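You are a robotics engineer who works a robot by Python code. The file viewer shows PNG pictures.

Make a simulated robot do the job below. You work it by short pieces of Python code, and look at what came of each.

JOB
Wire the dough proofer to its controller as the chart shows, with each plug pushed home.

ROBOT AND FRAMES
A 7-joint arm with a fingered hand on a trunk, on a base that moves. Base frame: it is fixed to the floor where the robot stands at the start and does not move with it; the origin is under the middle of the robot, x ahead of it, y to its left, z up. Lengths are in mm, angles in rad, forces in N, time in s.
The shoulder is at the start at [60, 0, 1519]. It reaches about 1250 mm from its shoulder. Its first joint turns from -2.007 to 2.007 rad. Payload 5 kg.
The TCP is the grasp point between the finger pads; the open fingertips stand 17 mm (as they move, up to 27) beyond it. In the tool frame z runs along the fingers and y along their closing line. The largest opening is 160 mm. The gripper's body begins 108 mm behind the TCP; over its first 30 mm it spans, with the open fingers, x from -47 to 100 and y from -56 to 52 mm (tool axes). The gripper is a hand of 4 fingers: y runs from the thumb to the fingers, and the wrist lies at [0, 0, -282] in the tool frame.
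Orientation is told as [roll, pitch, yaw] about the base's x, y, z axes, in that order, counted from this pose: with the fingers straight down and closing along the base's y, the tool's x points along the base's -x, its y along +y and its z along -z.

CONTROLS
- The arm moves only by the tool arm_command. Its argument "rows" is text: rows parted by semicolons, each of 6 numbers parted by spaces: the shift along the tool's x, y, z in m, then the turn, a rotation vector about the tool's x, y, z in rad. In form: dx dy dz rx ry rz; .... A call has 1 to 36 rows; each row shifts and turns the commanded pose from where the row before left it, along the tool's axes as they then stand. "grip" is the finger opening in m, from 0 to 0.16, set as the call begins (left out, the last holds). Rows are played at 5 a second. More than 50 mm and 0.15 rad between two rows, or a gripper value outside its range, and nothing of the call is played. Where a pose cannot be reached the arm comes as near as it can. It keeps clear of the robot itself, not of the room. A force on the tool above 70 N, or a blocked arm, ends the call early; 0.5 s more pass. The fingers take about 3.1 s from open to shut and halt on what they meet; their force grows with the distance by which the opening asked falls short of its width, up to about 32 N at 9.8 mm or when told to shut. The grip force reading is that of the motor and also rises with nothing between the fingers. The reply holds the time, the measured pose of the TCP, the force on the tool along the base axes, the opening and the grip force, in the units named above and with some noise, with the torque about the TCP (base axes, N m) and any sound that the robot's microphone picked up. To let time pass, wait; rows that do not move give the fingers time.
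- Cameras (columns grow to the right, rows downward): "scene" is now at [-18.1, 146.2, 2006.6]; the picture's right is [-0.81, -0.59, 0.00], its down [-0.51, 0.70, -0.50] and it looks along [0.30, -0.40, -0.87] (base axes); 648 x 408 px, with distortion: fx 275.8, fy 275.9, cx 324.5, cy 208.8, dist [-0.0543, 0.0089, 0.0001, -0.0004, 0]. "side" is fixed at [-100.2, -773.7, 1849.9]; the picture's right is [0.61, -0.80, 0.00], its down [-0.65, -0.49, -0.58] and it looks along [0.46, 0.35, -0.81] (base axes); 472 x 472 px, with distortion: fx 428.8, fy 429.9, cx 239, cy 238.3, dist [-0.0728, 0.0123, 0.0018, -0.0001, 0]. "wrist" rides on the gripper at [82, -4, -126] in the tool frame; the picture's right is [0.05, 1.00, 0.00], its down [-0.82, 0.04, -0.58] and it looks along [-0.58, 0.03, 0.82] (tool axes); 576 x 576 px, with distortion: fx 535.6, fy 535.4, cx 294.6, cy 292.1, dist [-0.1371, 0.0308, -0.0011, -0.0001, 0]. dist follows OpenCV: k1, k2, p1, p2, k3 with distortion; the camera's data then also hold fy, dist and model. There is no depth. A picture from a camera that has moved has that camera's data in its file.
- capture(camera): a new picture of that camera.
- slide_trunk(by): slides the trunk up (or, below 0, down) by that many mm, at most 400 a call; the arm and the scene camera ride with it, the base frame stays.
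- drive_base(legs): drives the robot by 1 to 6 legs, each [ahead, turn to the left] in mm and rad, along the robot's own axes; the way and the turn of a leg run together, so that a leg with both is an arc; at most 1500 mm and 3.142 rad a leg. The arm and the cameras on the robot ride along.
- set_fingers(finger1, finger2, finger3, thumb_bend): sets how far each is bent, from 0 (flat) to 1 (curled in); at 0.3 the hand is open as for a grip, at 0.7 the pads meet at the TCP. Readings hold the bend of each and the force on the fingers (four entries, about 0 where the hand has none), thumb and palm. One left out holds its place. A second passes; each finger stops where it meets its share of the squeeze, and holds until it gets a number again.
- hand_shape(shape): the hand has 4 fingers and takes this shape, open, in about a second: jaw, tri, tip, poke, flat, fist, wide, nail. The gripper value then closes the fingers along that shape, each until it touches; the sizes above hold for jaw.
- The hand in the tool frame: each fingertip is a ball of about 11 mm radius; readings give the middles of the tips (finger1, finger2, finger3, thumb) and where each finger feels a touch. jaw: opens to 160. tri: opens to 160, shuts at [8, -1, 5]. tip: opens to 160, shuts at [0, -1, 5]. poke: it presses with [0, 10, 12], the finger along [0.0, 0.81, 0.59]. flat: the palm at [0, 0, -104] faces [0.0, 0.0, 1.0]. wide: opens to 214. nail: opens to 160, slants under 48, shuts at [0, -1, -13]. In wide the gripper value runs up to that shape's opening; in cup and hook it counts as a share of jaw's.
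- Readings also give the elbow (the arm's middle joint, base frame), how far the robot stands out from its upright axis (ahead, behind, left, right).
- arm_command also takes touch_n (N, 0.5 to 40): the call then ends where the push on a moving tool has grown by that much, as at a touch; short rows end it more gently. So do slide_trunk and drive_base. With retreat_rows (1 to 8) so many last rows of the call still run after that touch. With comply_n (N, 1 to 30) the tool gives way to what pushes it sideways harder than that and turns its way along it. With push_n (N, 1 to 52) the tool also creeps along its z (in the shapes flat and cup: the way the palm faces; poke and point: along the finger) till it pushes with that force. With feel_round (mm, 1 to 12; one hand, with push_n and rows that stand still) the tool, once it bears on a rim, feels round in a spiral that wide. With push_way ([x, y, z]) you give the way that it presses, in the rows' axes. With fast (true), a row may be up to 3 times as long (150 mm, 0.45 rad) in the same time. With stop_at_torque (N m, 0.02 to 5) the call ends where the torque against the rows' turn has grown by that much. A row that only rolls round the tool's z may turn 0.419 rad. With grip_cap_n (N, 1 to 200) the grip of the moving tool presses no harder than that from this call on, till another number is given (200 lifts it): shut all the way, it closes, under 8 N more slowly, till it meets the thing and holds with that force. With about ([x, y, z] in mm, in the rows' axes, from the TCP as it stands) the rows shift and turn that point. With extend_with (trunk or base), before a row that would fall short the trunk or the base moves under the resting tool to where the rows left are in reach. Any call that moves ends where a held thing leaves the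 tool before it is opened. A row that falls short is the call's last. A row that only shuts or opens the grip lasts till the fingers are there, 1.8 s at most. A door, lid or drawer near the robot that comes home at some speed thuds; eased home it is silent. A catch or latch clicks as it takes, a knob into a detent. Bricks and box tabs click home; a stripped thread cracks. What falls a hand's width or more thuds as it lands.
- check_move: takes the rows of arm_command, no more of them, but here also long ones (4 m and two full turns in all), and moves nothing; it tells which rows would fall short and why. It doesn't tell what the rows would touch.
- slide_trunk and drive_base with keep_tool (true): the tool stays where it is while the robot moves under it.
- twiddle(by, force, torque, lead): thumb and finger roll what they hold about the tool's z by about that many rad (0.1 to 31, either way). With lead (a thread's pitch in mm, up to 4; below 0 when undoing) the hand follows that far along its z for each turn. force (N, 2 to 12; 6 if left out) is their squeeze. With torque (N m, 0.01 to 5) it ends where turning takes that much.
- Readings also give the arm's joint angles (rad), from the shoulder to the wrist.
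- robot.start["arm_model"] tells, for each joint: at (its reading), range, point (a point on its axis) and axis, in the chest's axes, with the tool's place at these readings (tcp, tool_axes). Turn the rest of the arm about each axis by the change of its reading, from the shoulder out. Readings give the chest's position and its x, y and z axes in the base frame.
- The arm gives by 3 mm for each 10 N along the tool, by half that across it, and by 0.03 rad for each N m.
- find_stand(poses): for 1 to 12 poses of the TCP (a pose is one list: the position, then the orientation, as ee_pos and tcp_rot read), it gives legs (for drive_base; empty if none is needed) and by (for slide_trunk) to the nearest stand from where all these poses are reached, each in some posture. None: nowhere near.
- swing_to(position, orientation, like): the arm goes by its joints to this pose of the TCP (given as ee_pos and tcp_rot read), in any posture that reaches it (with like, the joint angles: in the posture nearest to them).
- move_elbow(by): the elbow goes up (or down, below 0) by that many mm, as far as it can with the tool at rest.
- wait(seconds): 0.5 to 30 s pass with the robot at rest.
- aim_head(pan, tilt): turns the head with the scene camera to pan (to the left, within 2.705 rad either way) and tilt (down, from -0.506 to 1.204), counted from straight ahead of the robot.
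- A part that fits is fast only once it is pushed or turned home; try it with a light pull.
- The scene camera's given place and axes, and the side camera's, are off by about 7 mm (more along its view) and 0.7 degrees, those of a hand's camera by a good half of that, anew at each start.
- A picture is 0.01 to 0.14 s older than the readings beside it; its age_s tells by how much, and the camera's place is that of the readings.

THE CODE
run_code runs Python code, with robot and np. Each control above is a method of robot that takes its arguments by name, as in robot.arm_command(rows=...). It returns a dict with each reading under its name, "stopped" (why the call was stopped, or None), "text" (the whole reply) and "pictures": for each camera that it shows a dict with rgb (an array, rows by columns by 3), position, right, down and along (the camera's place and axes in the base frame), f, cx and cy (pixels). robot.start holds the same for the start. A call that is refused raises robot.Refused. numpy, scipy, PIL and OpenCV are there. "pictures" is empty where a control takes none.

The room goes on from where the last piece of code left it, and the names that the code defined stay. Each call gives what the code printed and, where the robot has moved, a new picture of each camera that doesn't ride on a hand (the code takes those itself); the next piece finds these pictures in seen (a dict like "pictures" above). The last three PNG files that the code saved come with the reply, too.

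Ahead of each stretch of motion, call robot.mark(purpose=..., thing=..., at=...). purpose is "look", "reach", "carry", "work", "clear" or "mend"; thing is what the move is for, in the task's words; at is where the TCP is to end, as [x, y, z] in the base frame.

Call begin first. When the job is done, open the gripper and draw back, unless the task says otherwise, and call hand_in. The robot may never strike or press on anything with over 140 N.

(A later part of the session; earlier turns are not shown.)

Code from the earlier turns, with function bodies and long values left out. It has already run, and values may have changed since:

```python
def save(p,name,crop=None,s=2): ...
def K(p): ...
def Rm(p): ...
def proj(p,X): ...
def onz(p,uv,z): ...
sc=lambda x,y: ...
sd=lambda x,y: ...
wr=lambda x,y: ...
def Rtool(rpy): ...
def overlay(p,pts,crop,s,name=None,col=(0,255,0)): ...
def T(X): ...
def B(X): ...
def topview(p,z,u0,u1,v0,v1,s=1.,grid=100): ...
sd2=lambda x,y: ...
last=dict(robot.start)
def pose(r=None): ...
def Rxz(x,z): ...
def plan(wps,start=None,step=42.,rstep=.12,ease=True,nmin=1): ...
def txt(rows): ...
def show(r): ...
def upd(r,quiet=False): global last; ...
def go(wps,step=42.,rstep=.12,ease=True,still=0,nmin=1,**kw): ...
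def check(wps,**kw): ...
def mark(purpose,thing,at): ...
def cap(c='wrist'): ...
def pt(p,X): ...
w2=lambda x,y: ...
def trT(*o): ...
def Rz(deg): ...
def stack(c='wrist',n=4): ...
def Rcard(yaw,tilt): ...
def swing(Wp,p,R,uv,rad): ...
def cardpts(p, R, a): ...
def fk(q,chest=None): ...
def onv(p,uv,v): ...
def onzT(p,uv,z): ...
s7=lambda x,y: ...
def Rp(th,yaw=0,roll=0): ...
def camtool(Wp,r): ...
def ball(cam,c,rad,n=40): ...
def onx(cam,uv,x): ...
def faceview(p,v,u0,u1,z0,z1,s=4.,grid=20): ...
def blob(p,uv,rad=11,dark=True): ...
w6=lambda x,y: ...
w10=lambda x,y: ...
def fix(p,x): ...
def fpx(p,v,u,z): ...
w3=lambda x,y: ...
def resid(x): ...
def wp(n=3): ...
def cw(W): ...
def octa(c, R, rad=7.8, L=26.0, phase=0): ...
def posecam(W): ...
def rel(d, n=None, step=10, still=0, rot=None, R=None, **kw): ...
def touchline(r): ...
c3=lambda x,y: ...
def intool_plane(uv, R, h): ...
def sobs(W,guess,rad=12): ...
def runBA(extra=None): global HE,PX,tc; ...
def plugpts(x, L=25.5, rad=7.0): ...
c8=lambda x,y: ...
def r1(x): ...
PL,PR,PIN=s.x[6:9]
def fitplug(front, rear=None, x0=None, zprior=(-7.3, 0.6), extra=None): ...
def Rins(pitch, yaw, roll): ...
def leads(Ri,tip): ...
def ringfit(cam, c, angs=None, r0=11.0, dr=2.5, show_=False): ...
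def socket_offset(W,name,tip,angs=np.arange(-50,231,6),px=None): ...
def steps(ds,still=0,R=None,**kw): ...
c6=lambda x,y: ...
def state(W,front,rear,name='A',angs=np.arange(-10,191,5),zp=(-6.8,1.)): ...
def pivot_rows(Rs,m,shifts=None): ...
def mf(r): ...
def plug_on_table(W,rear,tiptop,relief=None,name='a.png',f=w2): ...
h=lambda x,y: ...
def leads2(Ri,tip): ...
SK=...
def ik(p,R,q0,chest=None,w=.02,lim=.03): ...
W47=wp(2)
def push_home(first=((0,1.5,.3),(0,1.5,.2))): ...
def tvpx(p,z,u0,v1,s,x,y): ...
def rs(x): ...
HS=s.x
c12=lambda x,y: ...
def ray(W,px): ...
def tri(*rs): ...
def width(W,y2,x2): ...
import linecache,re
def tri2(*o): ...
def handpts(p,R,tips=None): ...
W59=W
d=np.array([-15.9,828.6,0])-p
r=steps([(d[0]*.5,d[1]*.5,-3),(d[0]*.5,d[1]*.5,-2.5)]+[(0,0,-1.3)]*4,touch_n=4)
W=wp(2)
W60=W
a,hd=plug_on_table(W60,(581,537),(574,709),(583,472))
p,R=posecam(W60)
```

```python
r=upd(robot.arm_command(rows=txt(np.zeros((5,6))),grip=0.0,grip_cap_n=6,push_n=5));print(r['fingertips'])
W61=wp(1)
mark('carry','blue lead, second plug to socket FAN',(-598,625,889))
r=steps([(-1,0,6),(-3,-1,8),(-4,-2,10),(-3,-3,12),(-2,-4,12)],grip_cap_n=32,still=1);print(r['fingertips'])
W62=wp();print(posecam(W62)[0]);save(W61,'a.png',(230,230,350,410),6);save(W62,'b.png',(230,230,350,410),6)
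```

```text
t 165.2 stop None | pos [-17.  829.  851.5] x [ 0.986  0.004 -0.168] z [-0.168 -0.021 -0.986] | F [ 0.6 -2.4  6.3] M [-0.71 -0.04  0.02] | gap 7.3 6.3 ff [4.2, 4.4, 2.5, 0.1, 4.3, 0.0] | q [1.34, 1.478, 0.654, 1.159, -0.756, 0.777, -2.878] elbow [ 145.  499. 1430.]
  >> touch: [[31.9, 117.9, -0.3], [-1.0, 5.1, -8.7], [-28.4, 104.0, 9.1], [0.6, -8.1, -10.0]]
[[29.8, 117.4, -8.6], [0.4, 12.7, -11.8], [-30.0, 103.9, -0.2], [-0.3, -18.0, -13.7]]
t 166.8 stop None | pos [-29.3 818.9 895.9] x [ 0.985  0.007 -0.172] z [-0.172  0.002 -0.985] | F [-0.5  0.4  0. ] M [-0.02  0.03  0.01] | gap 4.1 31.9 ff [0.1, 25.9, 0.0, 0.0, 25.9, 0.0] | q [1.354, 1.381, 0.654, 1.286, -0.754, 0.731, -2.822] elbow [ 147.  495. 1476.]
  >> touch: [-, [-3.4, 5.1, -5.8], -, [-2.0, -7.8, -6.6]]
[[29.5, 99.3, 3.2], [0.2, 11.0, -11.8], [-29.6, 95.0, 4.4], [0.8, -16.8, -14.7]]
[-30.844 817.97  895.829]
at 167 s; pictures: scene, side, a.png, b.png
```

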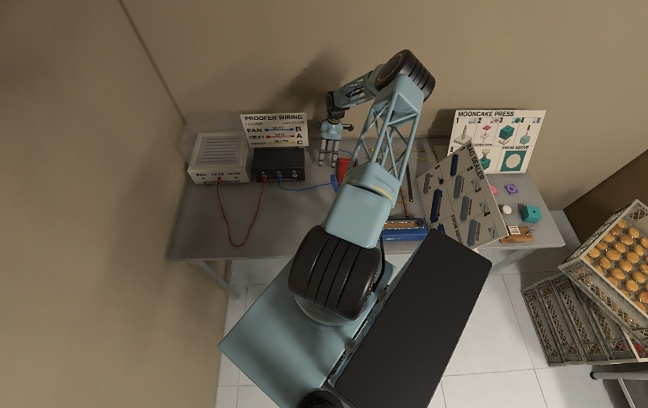

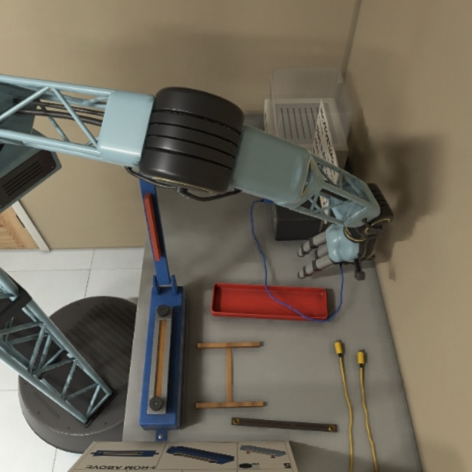

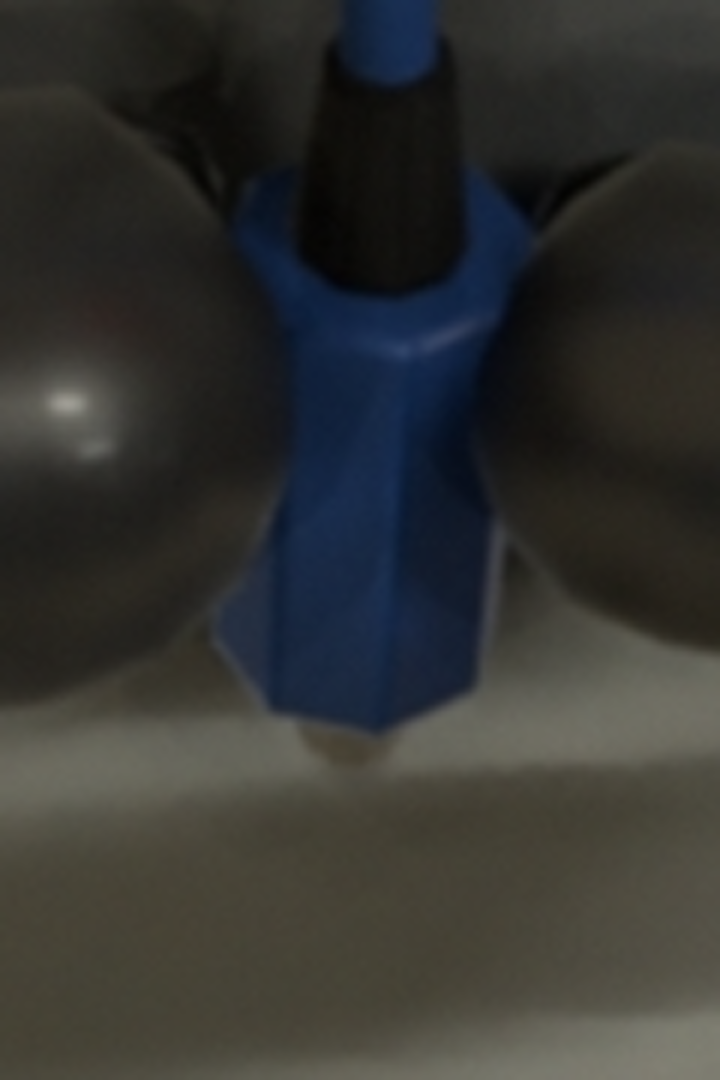

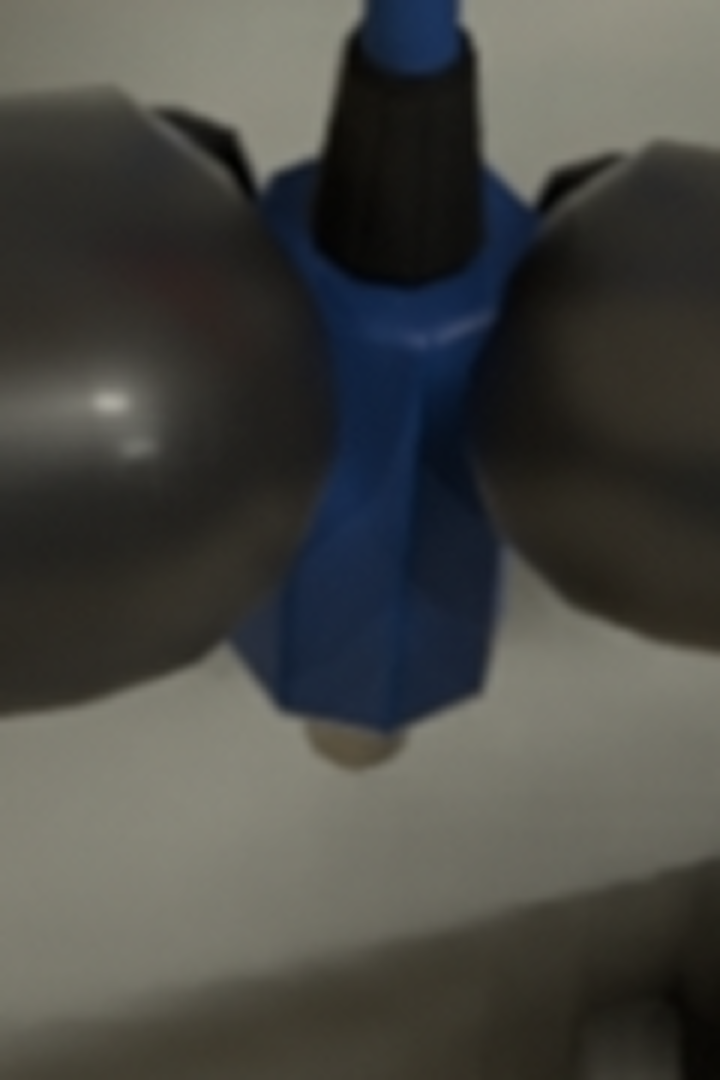

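```python
xp,axp=fitplug({0:c6(226,640),1:c6(281,712),2:c6(393,732),3:c6(482,692)},{2:c6(422,343)},x0=[4,0,-7.5,.13,0,-.25],zprior=(-7.2,.4))
tip=xp[:3]+axp*(PL+PIN)
AM=robot.start['arm_model']
for roll in(-6,0,6,12):
    Ri=Rins(np.degrees(xp[3]),np.degrees(xp[4]),roll);tgt=SK['FAN']+[0,PIN,0]-Ri@tip
    print('roll',roll,'tcp',tgt.round(1))
    for n,P_ in[('f3tip',(-30,95,4.4)),('f3 dip',(-30,85,-30)),('f3 pip',(-30,70,-58)),('mcp',(-30,35,-103)),('f1tip',(30,95,4.4)),('palm',(-47,20,-112)),('palm-',(-47,-20,-112)),('th ip',(0,-39,-20)),('thk',(0,-68,-48)),('wrist',(0,0,-282))]:
        print('   %-7s'%n,(tgt+Ri@np.array(P_)).round(0))
    q,e,er,pts=ik(tgt,Ri,np.array([0.2,1.3,0,1.4,0,0.2,-0.8]));print('  q',q.round(2),round(e,1),pts[3:].round(0).tolist())
print(np.array(last['joint angles']),fk(np.array(last['joint angles']))[2].round(0))
```

```text
rear [ 6.072 -0.684 -7.863] pitch/yaw/roll [  8.718   0.41  -10.24 ] tip [-27.787  -0.439  -2.671] cost 4.0 sd [0.367 0.183 0.458 0.009 0.007 0.016]
roll -6 tcp [-597.4  640.4  887.3]
   f3tip   [-692.  671.  878.]
   f3 dip  [-685.  666.  913.]
   f3 pip  [-673.  662.  942.]
   mcp     [-643.  655.  989.]
   f1tip   [-691.  612.  869.]
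   palm    [-629.  670. 1002.]
   palm-   [-590.  670. 1007.]
   th ip   [-561.  637.  911.]
   thk     [-535.  633.  942.]
   wrist   [-627.  598. 1165.]
  q [ 0.01  1.31 -0.15  1.18 -0.07  0.62 -0.67] 0.0 [[-425.0, 355.0, 1503.0], [-509.0, 446.0, 1412.0], [-626.0, 598.0, 1164.0], [-619.0, 608.0, 1095.0]]
roll 0 tcp [-598.1  640.4  887.3]
   f3tip   [-693.  671.  888.]
   f3 dip  [-683.  666.  922.]
   f3 pip  [-668.  662.  949.]
   mcp     [-633.  655.  994.]
   f1tip   [-693.  612.  879.]
   palm    [-618.  670. 1005.]
   palm-   [-578.  670. 1005.]
   th ip   [-559.  637.  907.]
   thk     [-530.  633.  935.]
   wrist   [-598.  598. 1166.]
  q [ 0.06  1.28 -0.1   1.27 -0.04  0.49 -0.72] 0.0 [[-407.0, 370.0, 1520.0], [-487.0, 458.0, 1423.0], [-598.0, 598.0, 1166.0], [-598.0, 608.0, 1097.0]]
roll 6 tcp [-598.9  640.4  887.5]
   f3tip   [-693.  671.  898.]
   f3 dip  [-680.  666.  930.]
   f3 pip  [-662.  662.  956.]
   mcp     [-622.  655.  997.]
   f1tip   [-694.  612.  889.]
   palm    [-606.  670. 1007.]
   palm-   [-566.  670. 1002.]
   th ip   [-558.  637.  903.]
   thk     [-526.  633.  927.]
   wrist   [-570.  598. 1165.]
  q [ 0.13  1.25 -0.03  1.34 -0.01  0.37 -0.78] 0.0 [[-384.0, 389.0, 1533.0], [-461.0, 474.0, 1431.0], [-570.0, 598.0, 1164.0], [-577.0, 608.0, 1096.0]]
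roll 12 tcp [-599.6  640.4  887.6]
   f3tip   [-692.  671.  908.]
   f3 dip  [-675.  666.  939.]
   f3 pip  [-655.  662.  963.]
   mcp     [-611.  655.  999.]
   f1tip   [-695.  612.  899.]
   palm    [-594.  670. 1007.]
   palm-   [-555.  670.  999.]
   th ip   [-557.  637.  899.]
   thk     [-523.  633.  920.]
   wrist   [-542.  598. 1160.]
  q [ 0.21  1.24  0.07  1.4  -0.01  0.26 -0.84] 0.0 [[-354.0, 414.0, 1541.0], [-430.0, 493.0, 1433.0], [-542.0, 598.0, 1160.0], [-556.0, 608.0, 1092.0]]
[ 1.354  1.381  0.654  1.286 -0.754  0.731 -2.822] [[ -46.   38. 1317.]
 [ -46.   38. 1417.]
 [  19.  170. 1445.]
 [ 150.  495. 1478.]
 [ 124.  620. 1392.]
 [  19.  819. 1174.]
 [   6.  819. 1105.]]
at 167 s; pictures: none, as the robot has not moved
```

```python
Ri=Rins(np.degrees(xp[3]),np.degrees(xp[4]),0);tgt=SK['FAN']+[0,-7,0]-Ri@tip;print(tgt)
wps=[((-18,795,985),Rp(10,88,0)),((-20,705,1070),Rp(10,72,0)),((-95,595,1085),Rp(10,45,0)),((-290,545,1050),Rp(9,14,0))]
check(wps+[((-500,560,975),Rp(9,2,0)),(tgt+[14,-28,12],Ri),(tgt,Ri)])
r=go(wps,step=36)
print(r['fingertips'])
D=fix(stack('side',3),HS);save(D,'a.png',(120,90,420,400),3.5)
S=stack('scene',4);save(S,'b.png',(160,90,440,280),4)
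```

```text
[-598.14   624.643  887.349]
25 every row is in reach
fingertips at the last pose, as now bent (base frame): [[920.0, -30.0, 881.0], [868.0, -106.0, 900.0], [953.0, -80.0, 889.0], [846.0, -123.0, 902.0]]
t 171.0 stop None | pos [-292.6  546.1 1051.7] x [ 0.238 -0.959 -0.151] z [-0.038  0.146 -0.988] | F [ 0.7 -0.7 -0.7] M [ 0.02 -0.01  0.01] | gap 4.0 31.6 ff [0.0, 27.6, 0.0, 0.0, 27.2, 0.0] | q [0.49, 0.723, 0.073, 2.155, -0.602, 0.14, -0.768] elbow [-192.  371. 1763.]
  >> touch: [-, [-1.7, 5.3, -7.2], -, [-1.1, -6.7, -7.8]]
[[29.5, 99.3, 3.2], [0.2, 11.0, -11.8], [-29.7, 95.9, 5.2], [0.8, -16.8, -14.7]]
at 171 s; pictures: scene, side, a.png, b.png
```

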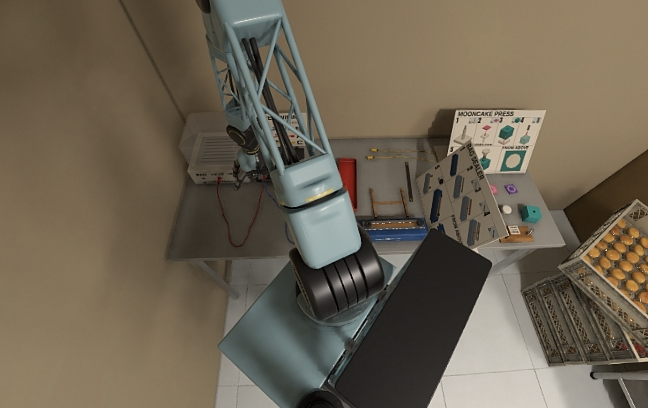

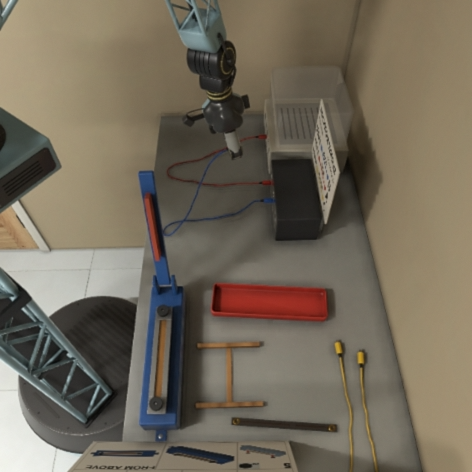

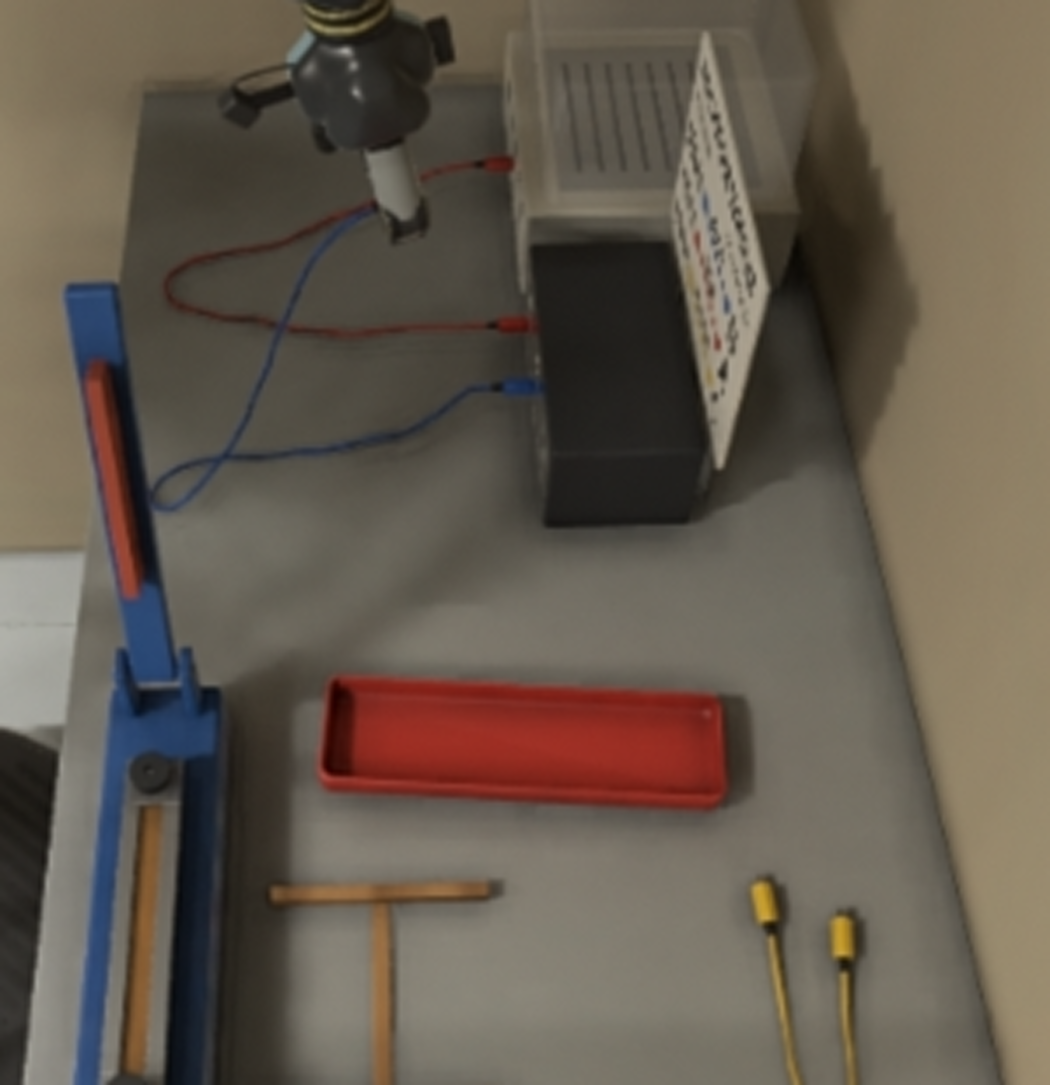

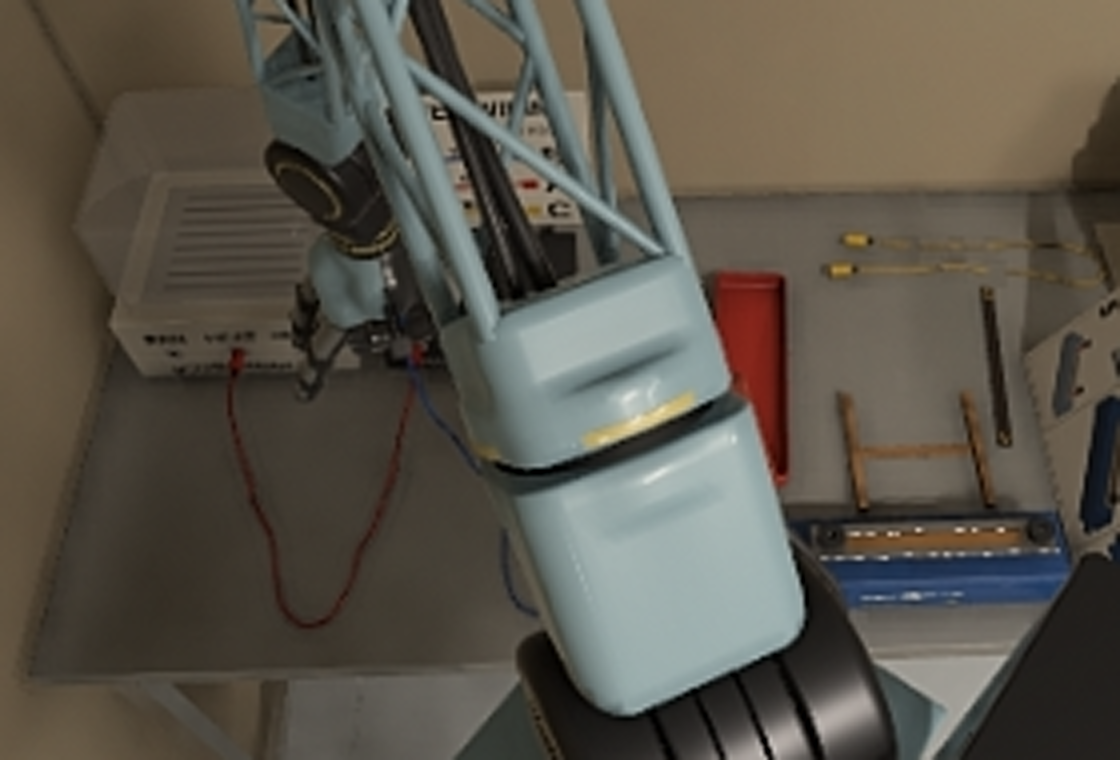

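```python
r=go([((-480,555,985),Rp(9,3,0)),(tgt+[30,-42,22],Ri),(tgt+[14,-20,3],Ri)],step=34,still=1)
print(r['fingertips'],r['bend'])
W=wp(3);W63=W;save(W,'a.png',None,2)
D=fix(stack('side',4),HS);save(D,'b.png',(200,70,330,200),8)
S=stack('scene',5);save(S,'c.png',(165,120,265,220),10)
```

```text
t 174.3 stop None | pos [-583.8  607.9  889.5] x [-0.011 -0.987 -0.158] z [-0.002  0.158 -0.987] | F [ 0.3  0.7 -0.3] M [0.01 0.   0.01] | gap 3.7 31.7 ff [0.0, 29.1, 0.1, 0.0, 28.9, 0.0] | q [0.136, 1.223, 0.056, 1.398, -0.394, 0.435, -0.433] elbow [-385.  388. 1547.]
  >> touch: [-, [-2.3, 4.9, -5.7], -, [-1.1, -7.0, -8.0]]
[[29.5, 99.3, 3.2], [0.2, 11.0, -11.8], [-29.7, 95.9, 5.2], [0.8, -16.8, -14.7]] [0.23, 0.74, 0.27, 0.86]
at 174 s; pictures: scene, side, a.png, b.png, c.png
```

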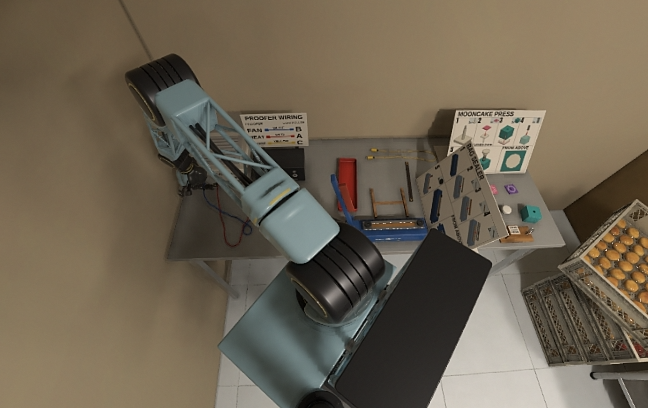

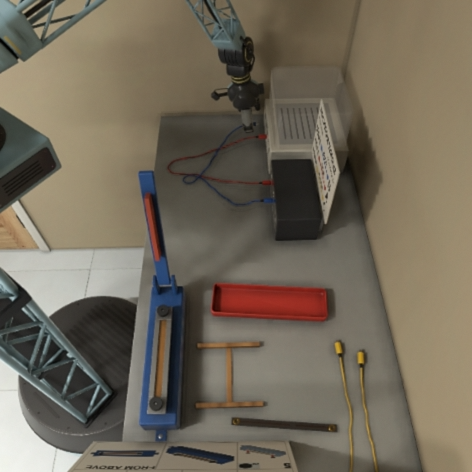

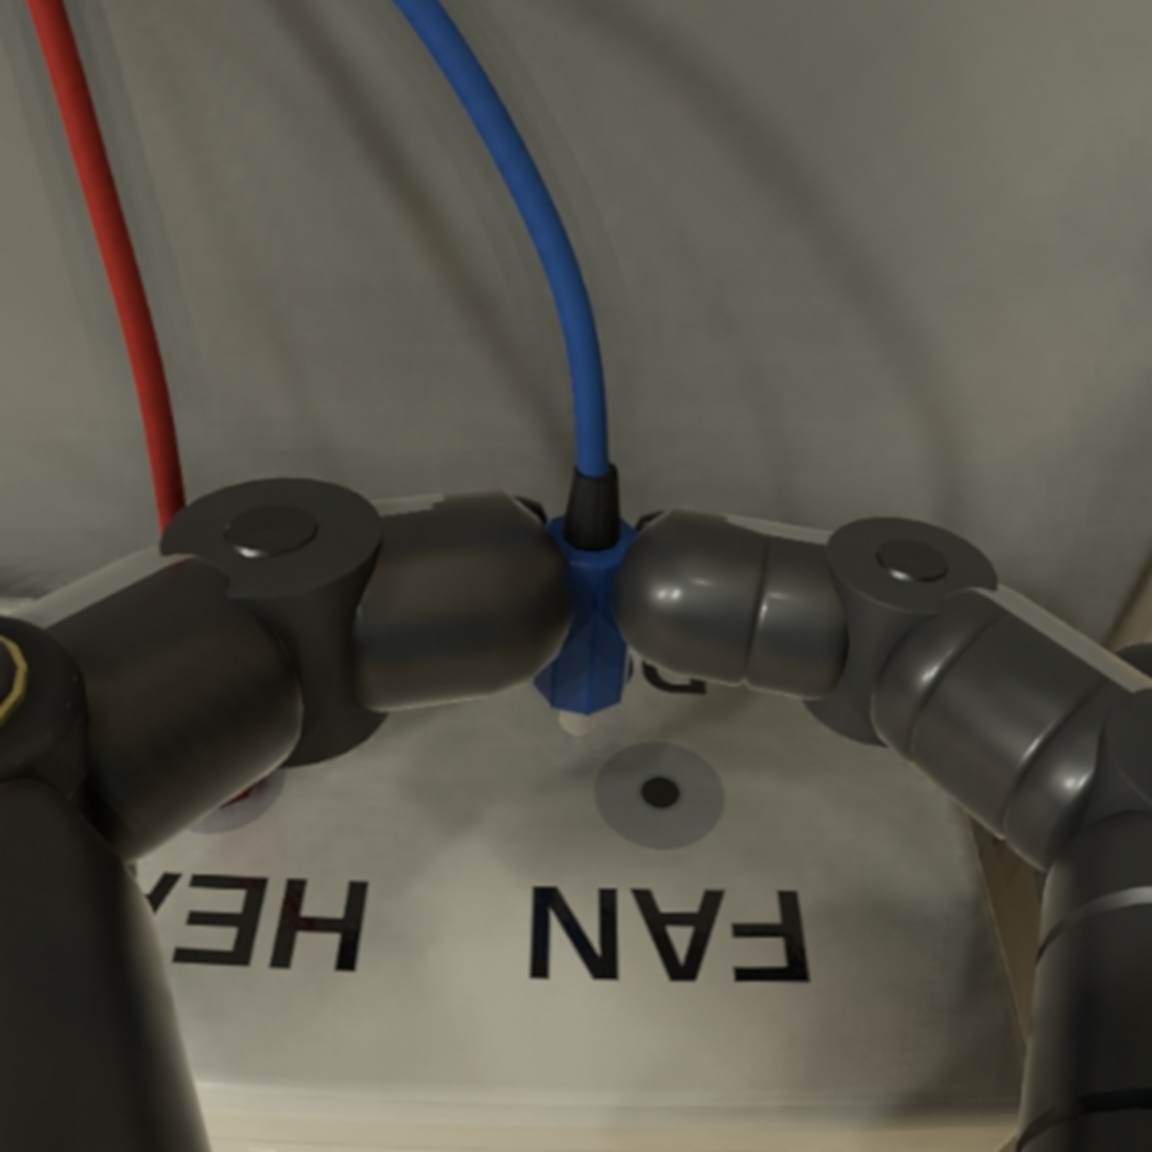

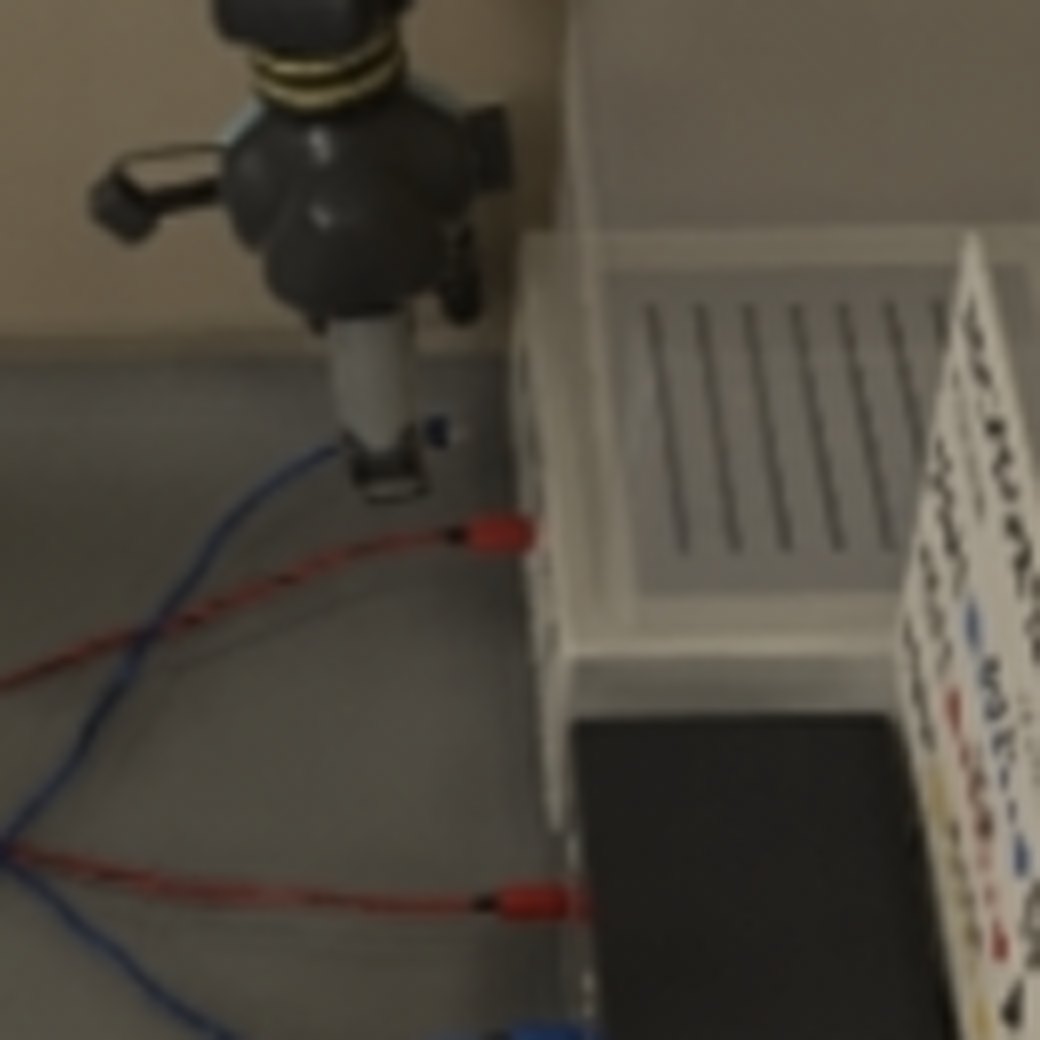

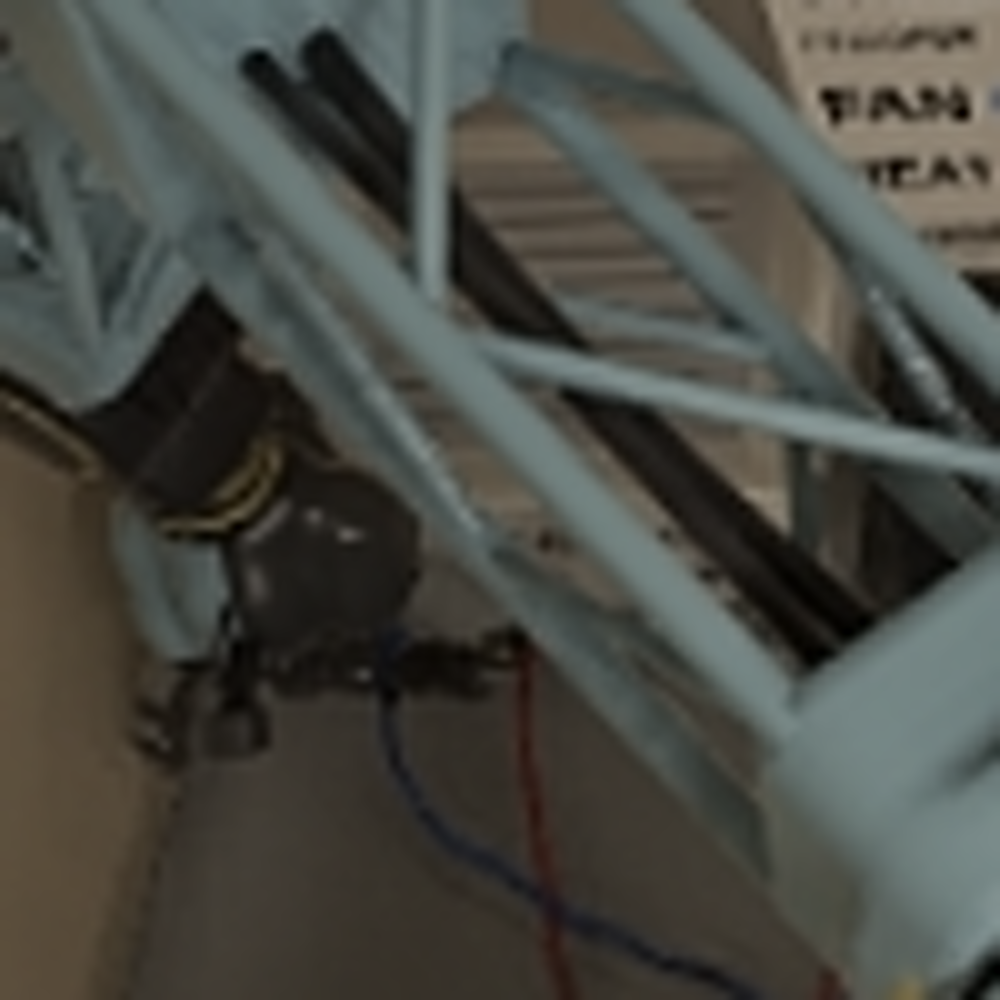

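```python
C=cw(W63)
for q in[(965,810),(1028,1050),(1000,1105),(600,1095),(250,1085)]: print(q,onv(C,w2(*q),658.7))
print('table edge',onzT(C,w2(1152,560),850),onzT(C,w2(1105,640),850))
save(W63,'a.png',(230,230,350,410),6)
d=socket_offset(W63,'FAN',tip,np.arange(0,360,6),px=w2(660,794))
```

```text
(965, 810) [-649.376  658.7    897.745]
(1028, 1050) [-649.267  658.7    940.253]
(1000, 1105) [-642.986  658.7    948.229]
(600, 1095) [-586.055  658.7    946.161]
(250, 1085) [-537.486  658.7    946.475]
table edge [-695.534  642.276  850.   ] [-694.815  665.69   850.   ]
socket [-596.521  659.21   894.759] ring 10.963 tip [-581.999  634.324  896.249] offset [-14.522  24.886  -1.49 ] (plane-based [-14.459  24.376  -1.139] )
at 174 s; pictures: a.png
```

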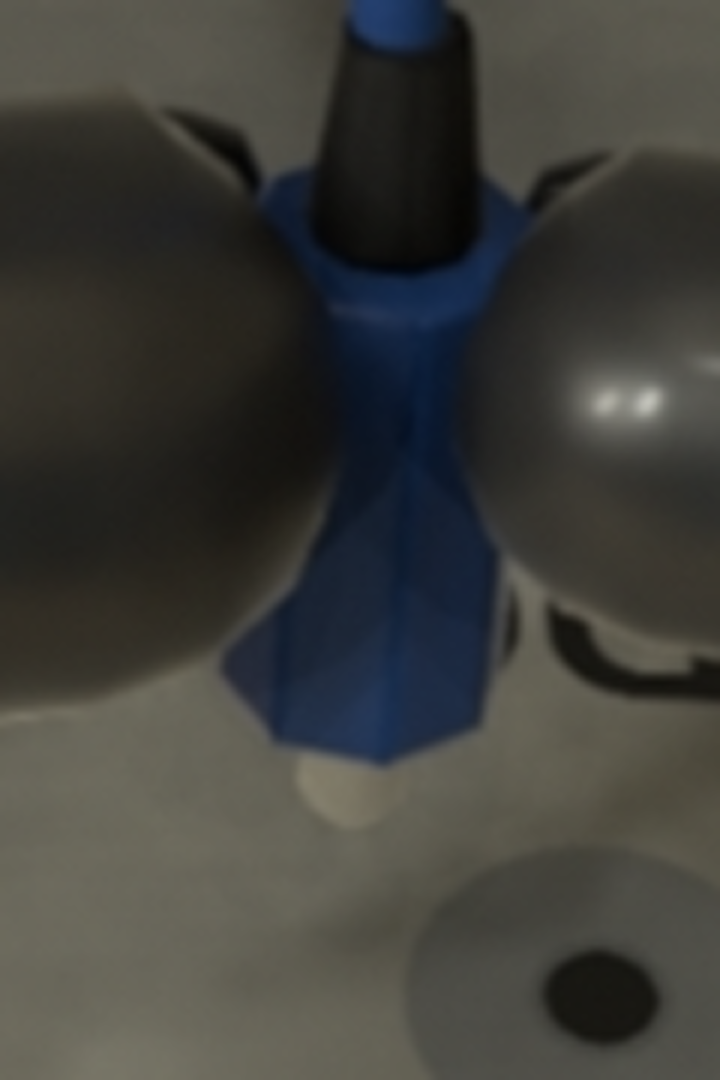

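```python
xp2,axp2=fitplug({0:c6(219,667),1:c6(273,741),2:c6(387,765),3:c6(481,726)},{2:c6(421,324)},x0=xp,zprior=(-7.2,.4))
tip2=xp2[:3]+axp2*(PL+PIN)
p,R=posecam(W63);print(R@axp2)
a_,b_,ax,s_,up=plugpts(xp2,PL,PR)
ring=[tip2+2.4*(np.cos(t)*s_+np.sin(t)*up) for t in np.linspace(0,2*np.pi,12)]
C=cw(W63);overlay(C,B(np.array([p+R@q for q in list(a_)+list(b_)+ring])),(230,230,350,410),6,'a.png')
```

```text
rear [ 6.001 -0.497 -7.405] pitch/yaw/roll [ 2.333 -0.222 -8.252] tip [-28.225  -0.63   -6.01 ] cost 1.2 sd [0.337 0.183 0.424 0.01  0.007 0.017]
[0.014 0.993 0.115]
at 174 s; pictures: a.png
```

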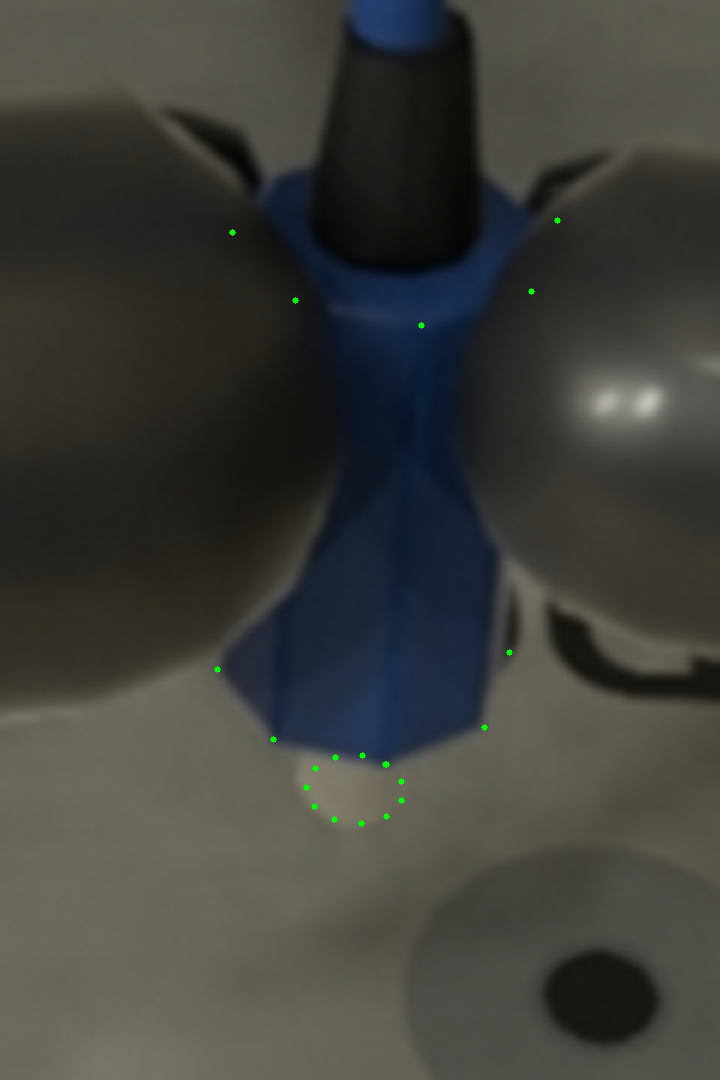

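```python
xp,axp,tip=xp2,axp2,tip2
d=socket_offset(W63,'FAN',tip,np.arange(0,360,6),px=w2(660,794))
mark('work','blue plug into socket FAN',(-598,640,887))
dd=d-[0,4,0]
r=steps([dd*np.array([.3,.15,.3]),dd*np.array([.4,.3,.4]),dd*np.array([.25,.3,.25]),dd*np.array([.05,.25,.05])],still=1);print(r['fingertips'])
W=wp(3);W64=W;save(W,'a.png',(230,230,350,430),6);save(W,'b.png',None,2)
d=socket_offset(W64,'FAN',tip,np.arange(-50,231,6))
```

```text
socket [-596.521  659.21   894.759] ring 10.963 tip [-581.791  634.234  899.615] offset [-14.73   24.975  -4.856] (plane-based [-14.667  24.466  -4.505] )
t 175.8 stop None | pos [-598.3  627.2  884.6] x [-0.011 -0.987 -0.158] z [-0.002  0.158 -0.987] | F [ 0.6 -0.  -0.5] M [-0.05 -0.01  0.01] | gap 3.7 32.4 ff [0.6, 29.1, 0.1, 0.0, 29.1, 0.1] | q [0.15, 1.264, 0.075, 1.306, -0.389, 0.489, -0.459] elbow [-380.  397. 1527.]
  >> touch: [[37.0, 108.7, 10.4], [-1.3, 5.3, -6.1], -, [-1.0, -7.7, -7.4]]
[[29.9, 97.8, 3.5], [0.2, 11.0, -11.8], [-29.7, 95.9, 5.2], [0.8, -16.8, -14.7]]
socket [-597.55   658.678  893.89 ] ring 11.002 tip [-596.921  654.448  894.571] offset [-0.629  4.229 -0.681] (plane-based [-0.63   4.252 -0.698] )
at 176 s; pictures: scene, side, a.png, b.png
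```

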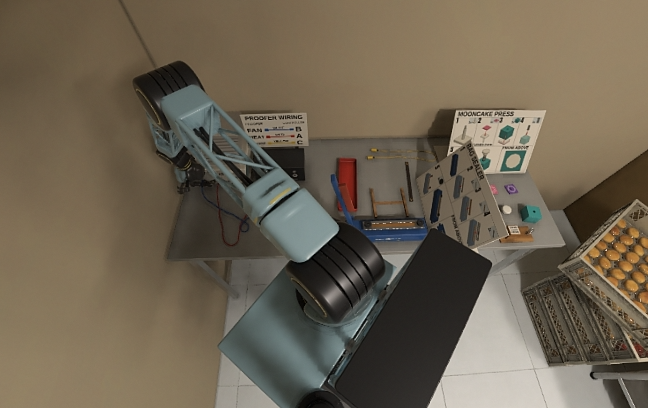

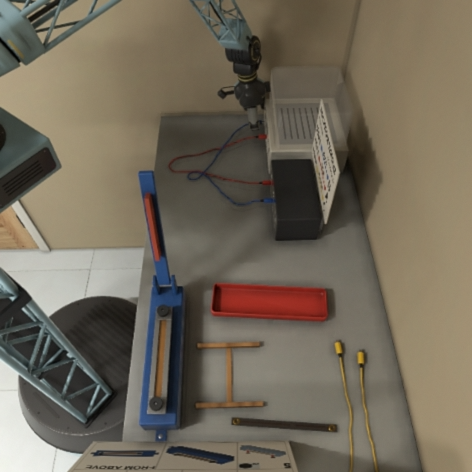

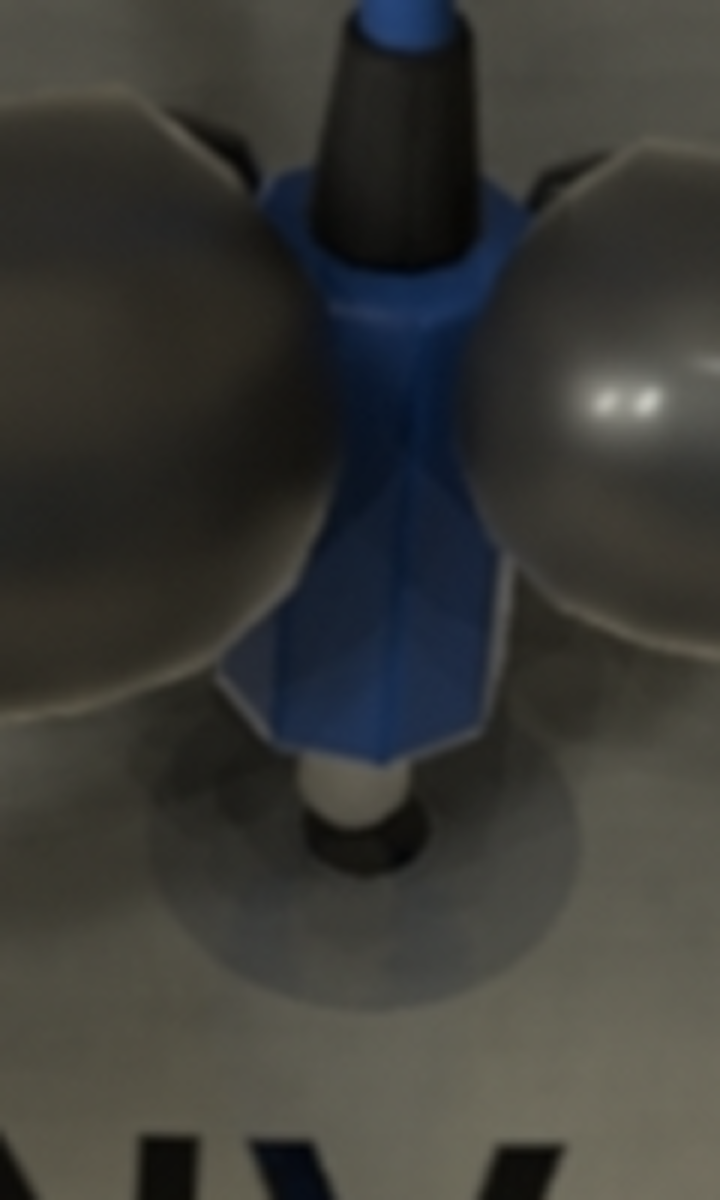

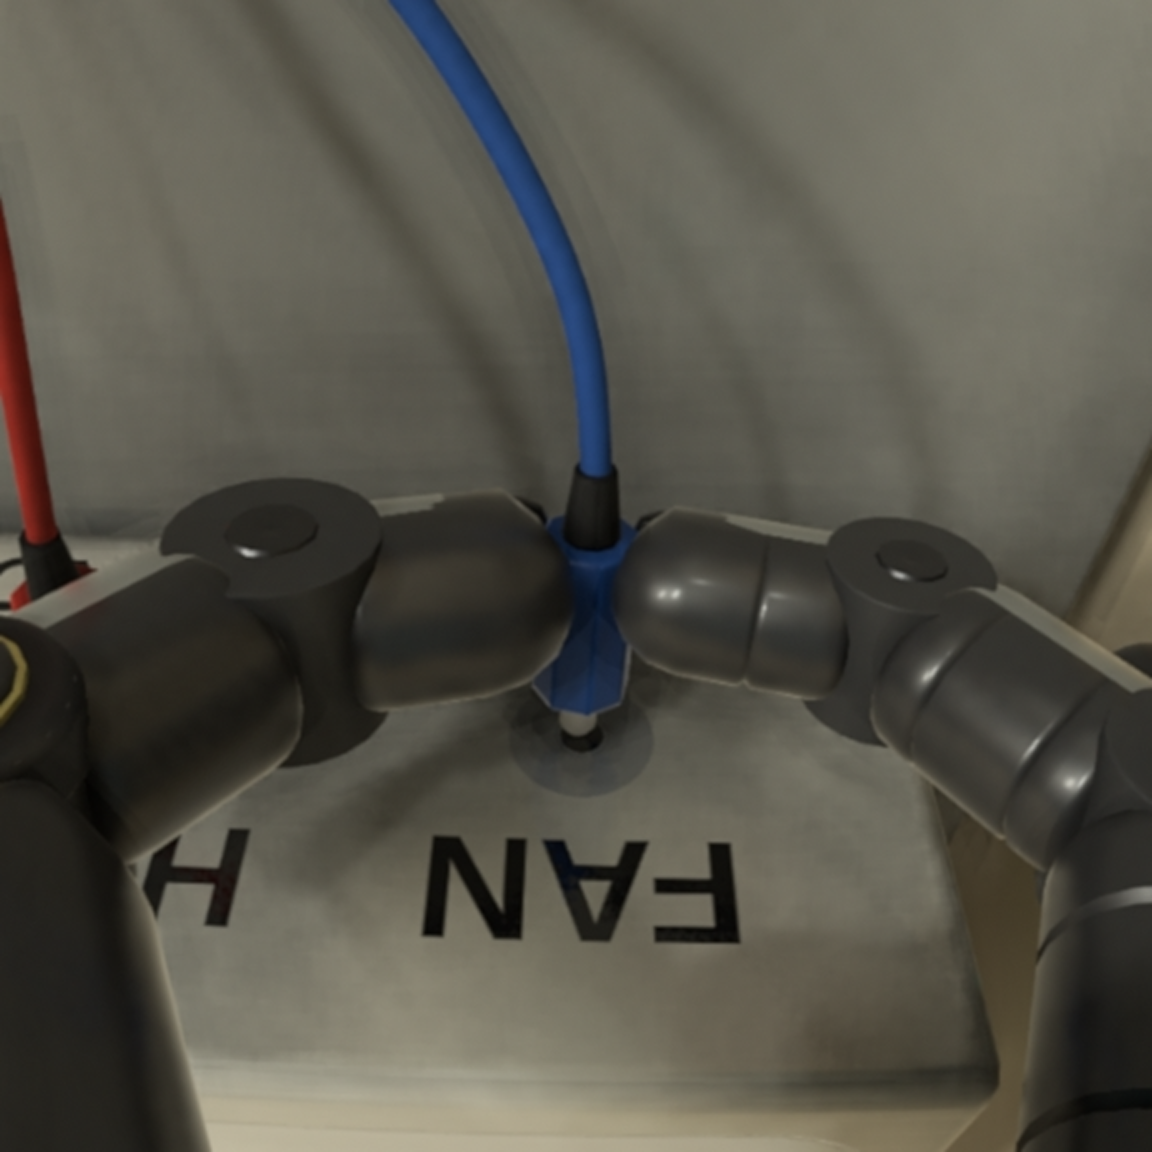

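```python
r=upd(robot.set_fingers(finger1=0.32));print(r['fingertips'])
r=steps([(-.4,1.2,-.5),(-.25,1.2,-.3),(0,1.2,0),(0,1.0,0),(0,1.0,0.1),(0,1.0,0.1),(0,1.0,0.1)],touch_n=3)
W=wp(3);W65=W;save(W,'a.png',(230,230,350,430),6)
d=socket_offset(W65,'FAN',tip,np.arange(-20,201,6))
```

```text
t 177.1 stop None | pos [-598.5  627.1  884.4] x [-0.012 -0.987 -0.157] z [-0.001  0.157 -0.988] | F [ 0.7 -0.4  1. ] M [0.02 0.01 0.04] | gap 103.2 23.9 ff [0.0, 23.1, 0.0, 0.0, 24.2, 0.0] | q [0.15, 1.264, 0.075, 1.306, -0.389, 0.489, -0.459] elbow [-380.  397. 1527.]
  >> touch: [-, [-0.5, 5.9, -7.2], -, [-1.2, -6.2, -6.5]]
[[30.0, 97.7, 3.7], [0.1, 13.0, -11.1], [-29.7, 95.9, 5.2], [0.1, -15.1, -13.1]]
t 178.8 stop stopped in row 6: the force on the tool changed by as much as was asked; the commanded pose now lies on the row's line, as far along as the tool got | pos [-598.4  632.9  885.4] x [-0.012 -0.987 -0.157] z [-0.001  0.157 -0.988] | F [ 0.2 -1.5 -0.2] M [ 0.02  0.02 -0.02] | gap 103.2 23.2 ff [0.1, 23.2, 0.0, 0.0, 23.6, 0.0] | q [0.155, 1.271, 0.077, 1.292, -0.389, 0.494, -0.464] elbow [-380.  398. 1525.]
  >> touch: [-, [-0.2, 6.8, -6.6], -, [-0.7, -5.9, -7.6]]
socket [-596.412  658.017  895.569] ring 11.06 tip [-595.81   658.664  895.128] offset [-0.602 -0.647  0.442] (plane-based [-0.627  0.036 -0.095] )
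at 179 s; pictures: scene, side, a.png
```

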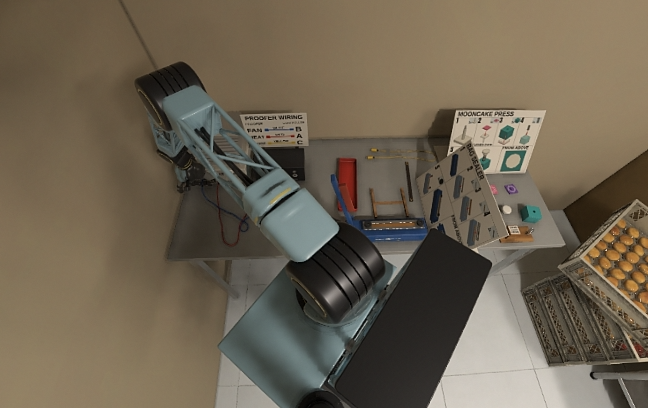

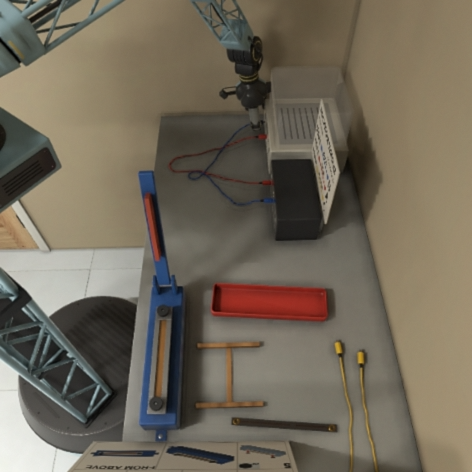

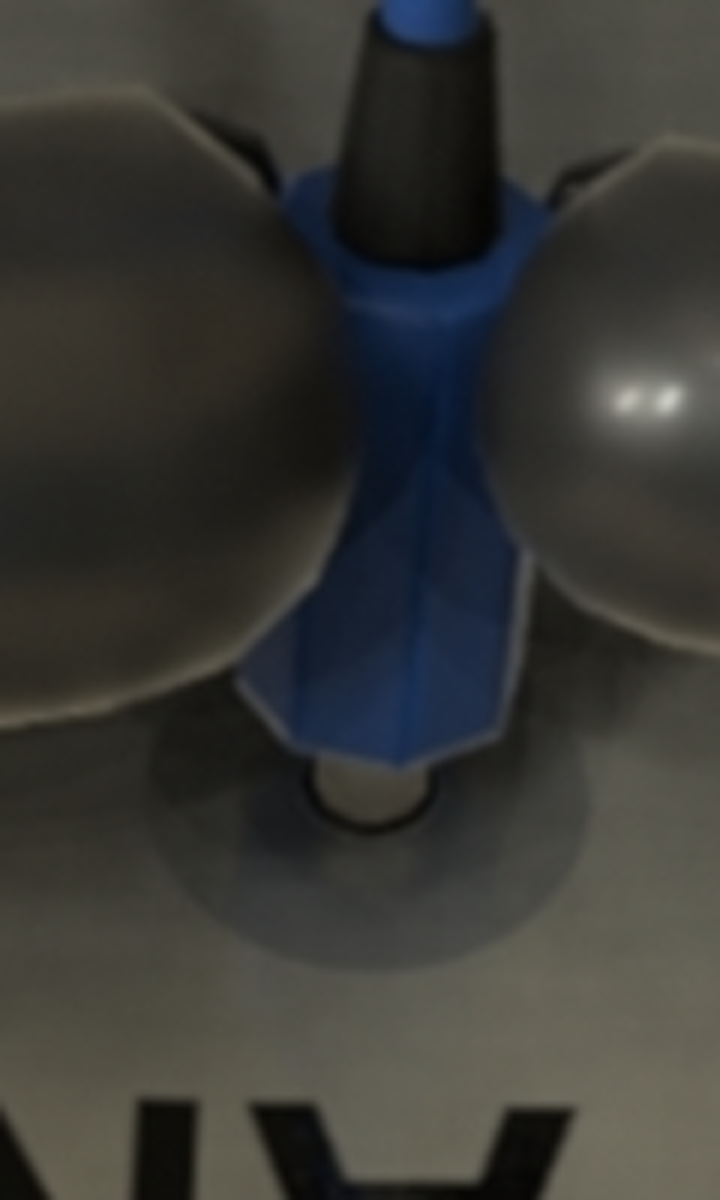

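```python
r=steps([(0,.7,.2),(0,.5,.6),(0,.3,.8),(0,.2,.8),(0,.1,.6)],touch_n=8,still=2);print(mf(r),r['fingertips'])
W=wp(3);W66=W;save(W,'a.png',(230,230,350,430),6)
d=socket_offset(W66,'FAN',tip,np.arange(-10,191,6))
```

```text
t 180.4 stop None | pos [-598.5  632.5  884.8] x [-0.012 -0.988 -0.155] z [-0.001  0.155 -0.988] | F [ 0.3 -2.4 -2. ] M [-0.08  0.01 -0.02] | gap 103.2 24.1 ff [0.0, 23.3, 0.0, 0.1, 24.4, 0.0] | q [0.159, 1.269, 0.08, 1.29, -0.389, 0.497, -0.468] elbow [-379.  397. 1525.]
  >> touch: [-, [-0.9, 6.2, -7.8], -, [-2.5, -5.4, -7.0]]
[ 0.5 -2.4 -2.5] [[30.0, 97.7, 3.7], [0.1, 13.0, -11.1], [-29.7, 95.9, 5.2], [0.1, -15.1, -13.1]]
socket [-597.433  658.875  895.773] ring 10.985 tip [-596.755  659.767  895.851] offset [-0.678 -0.892 -0.078] (plane-based [-0.671 -1.067  0.062] )
at 180 s; pictures: scene, side, a.png
```

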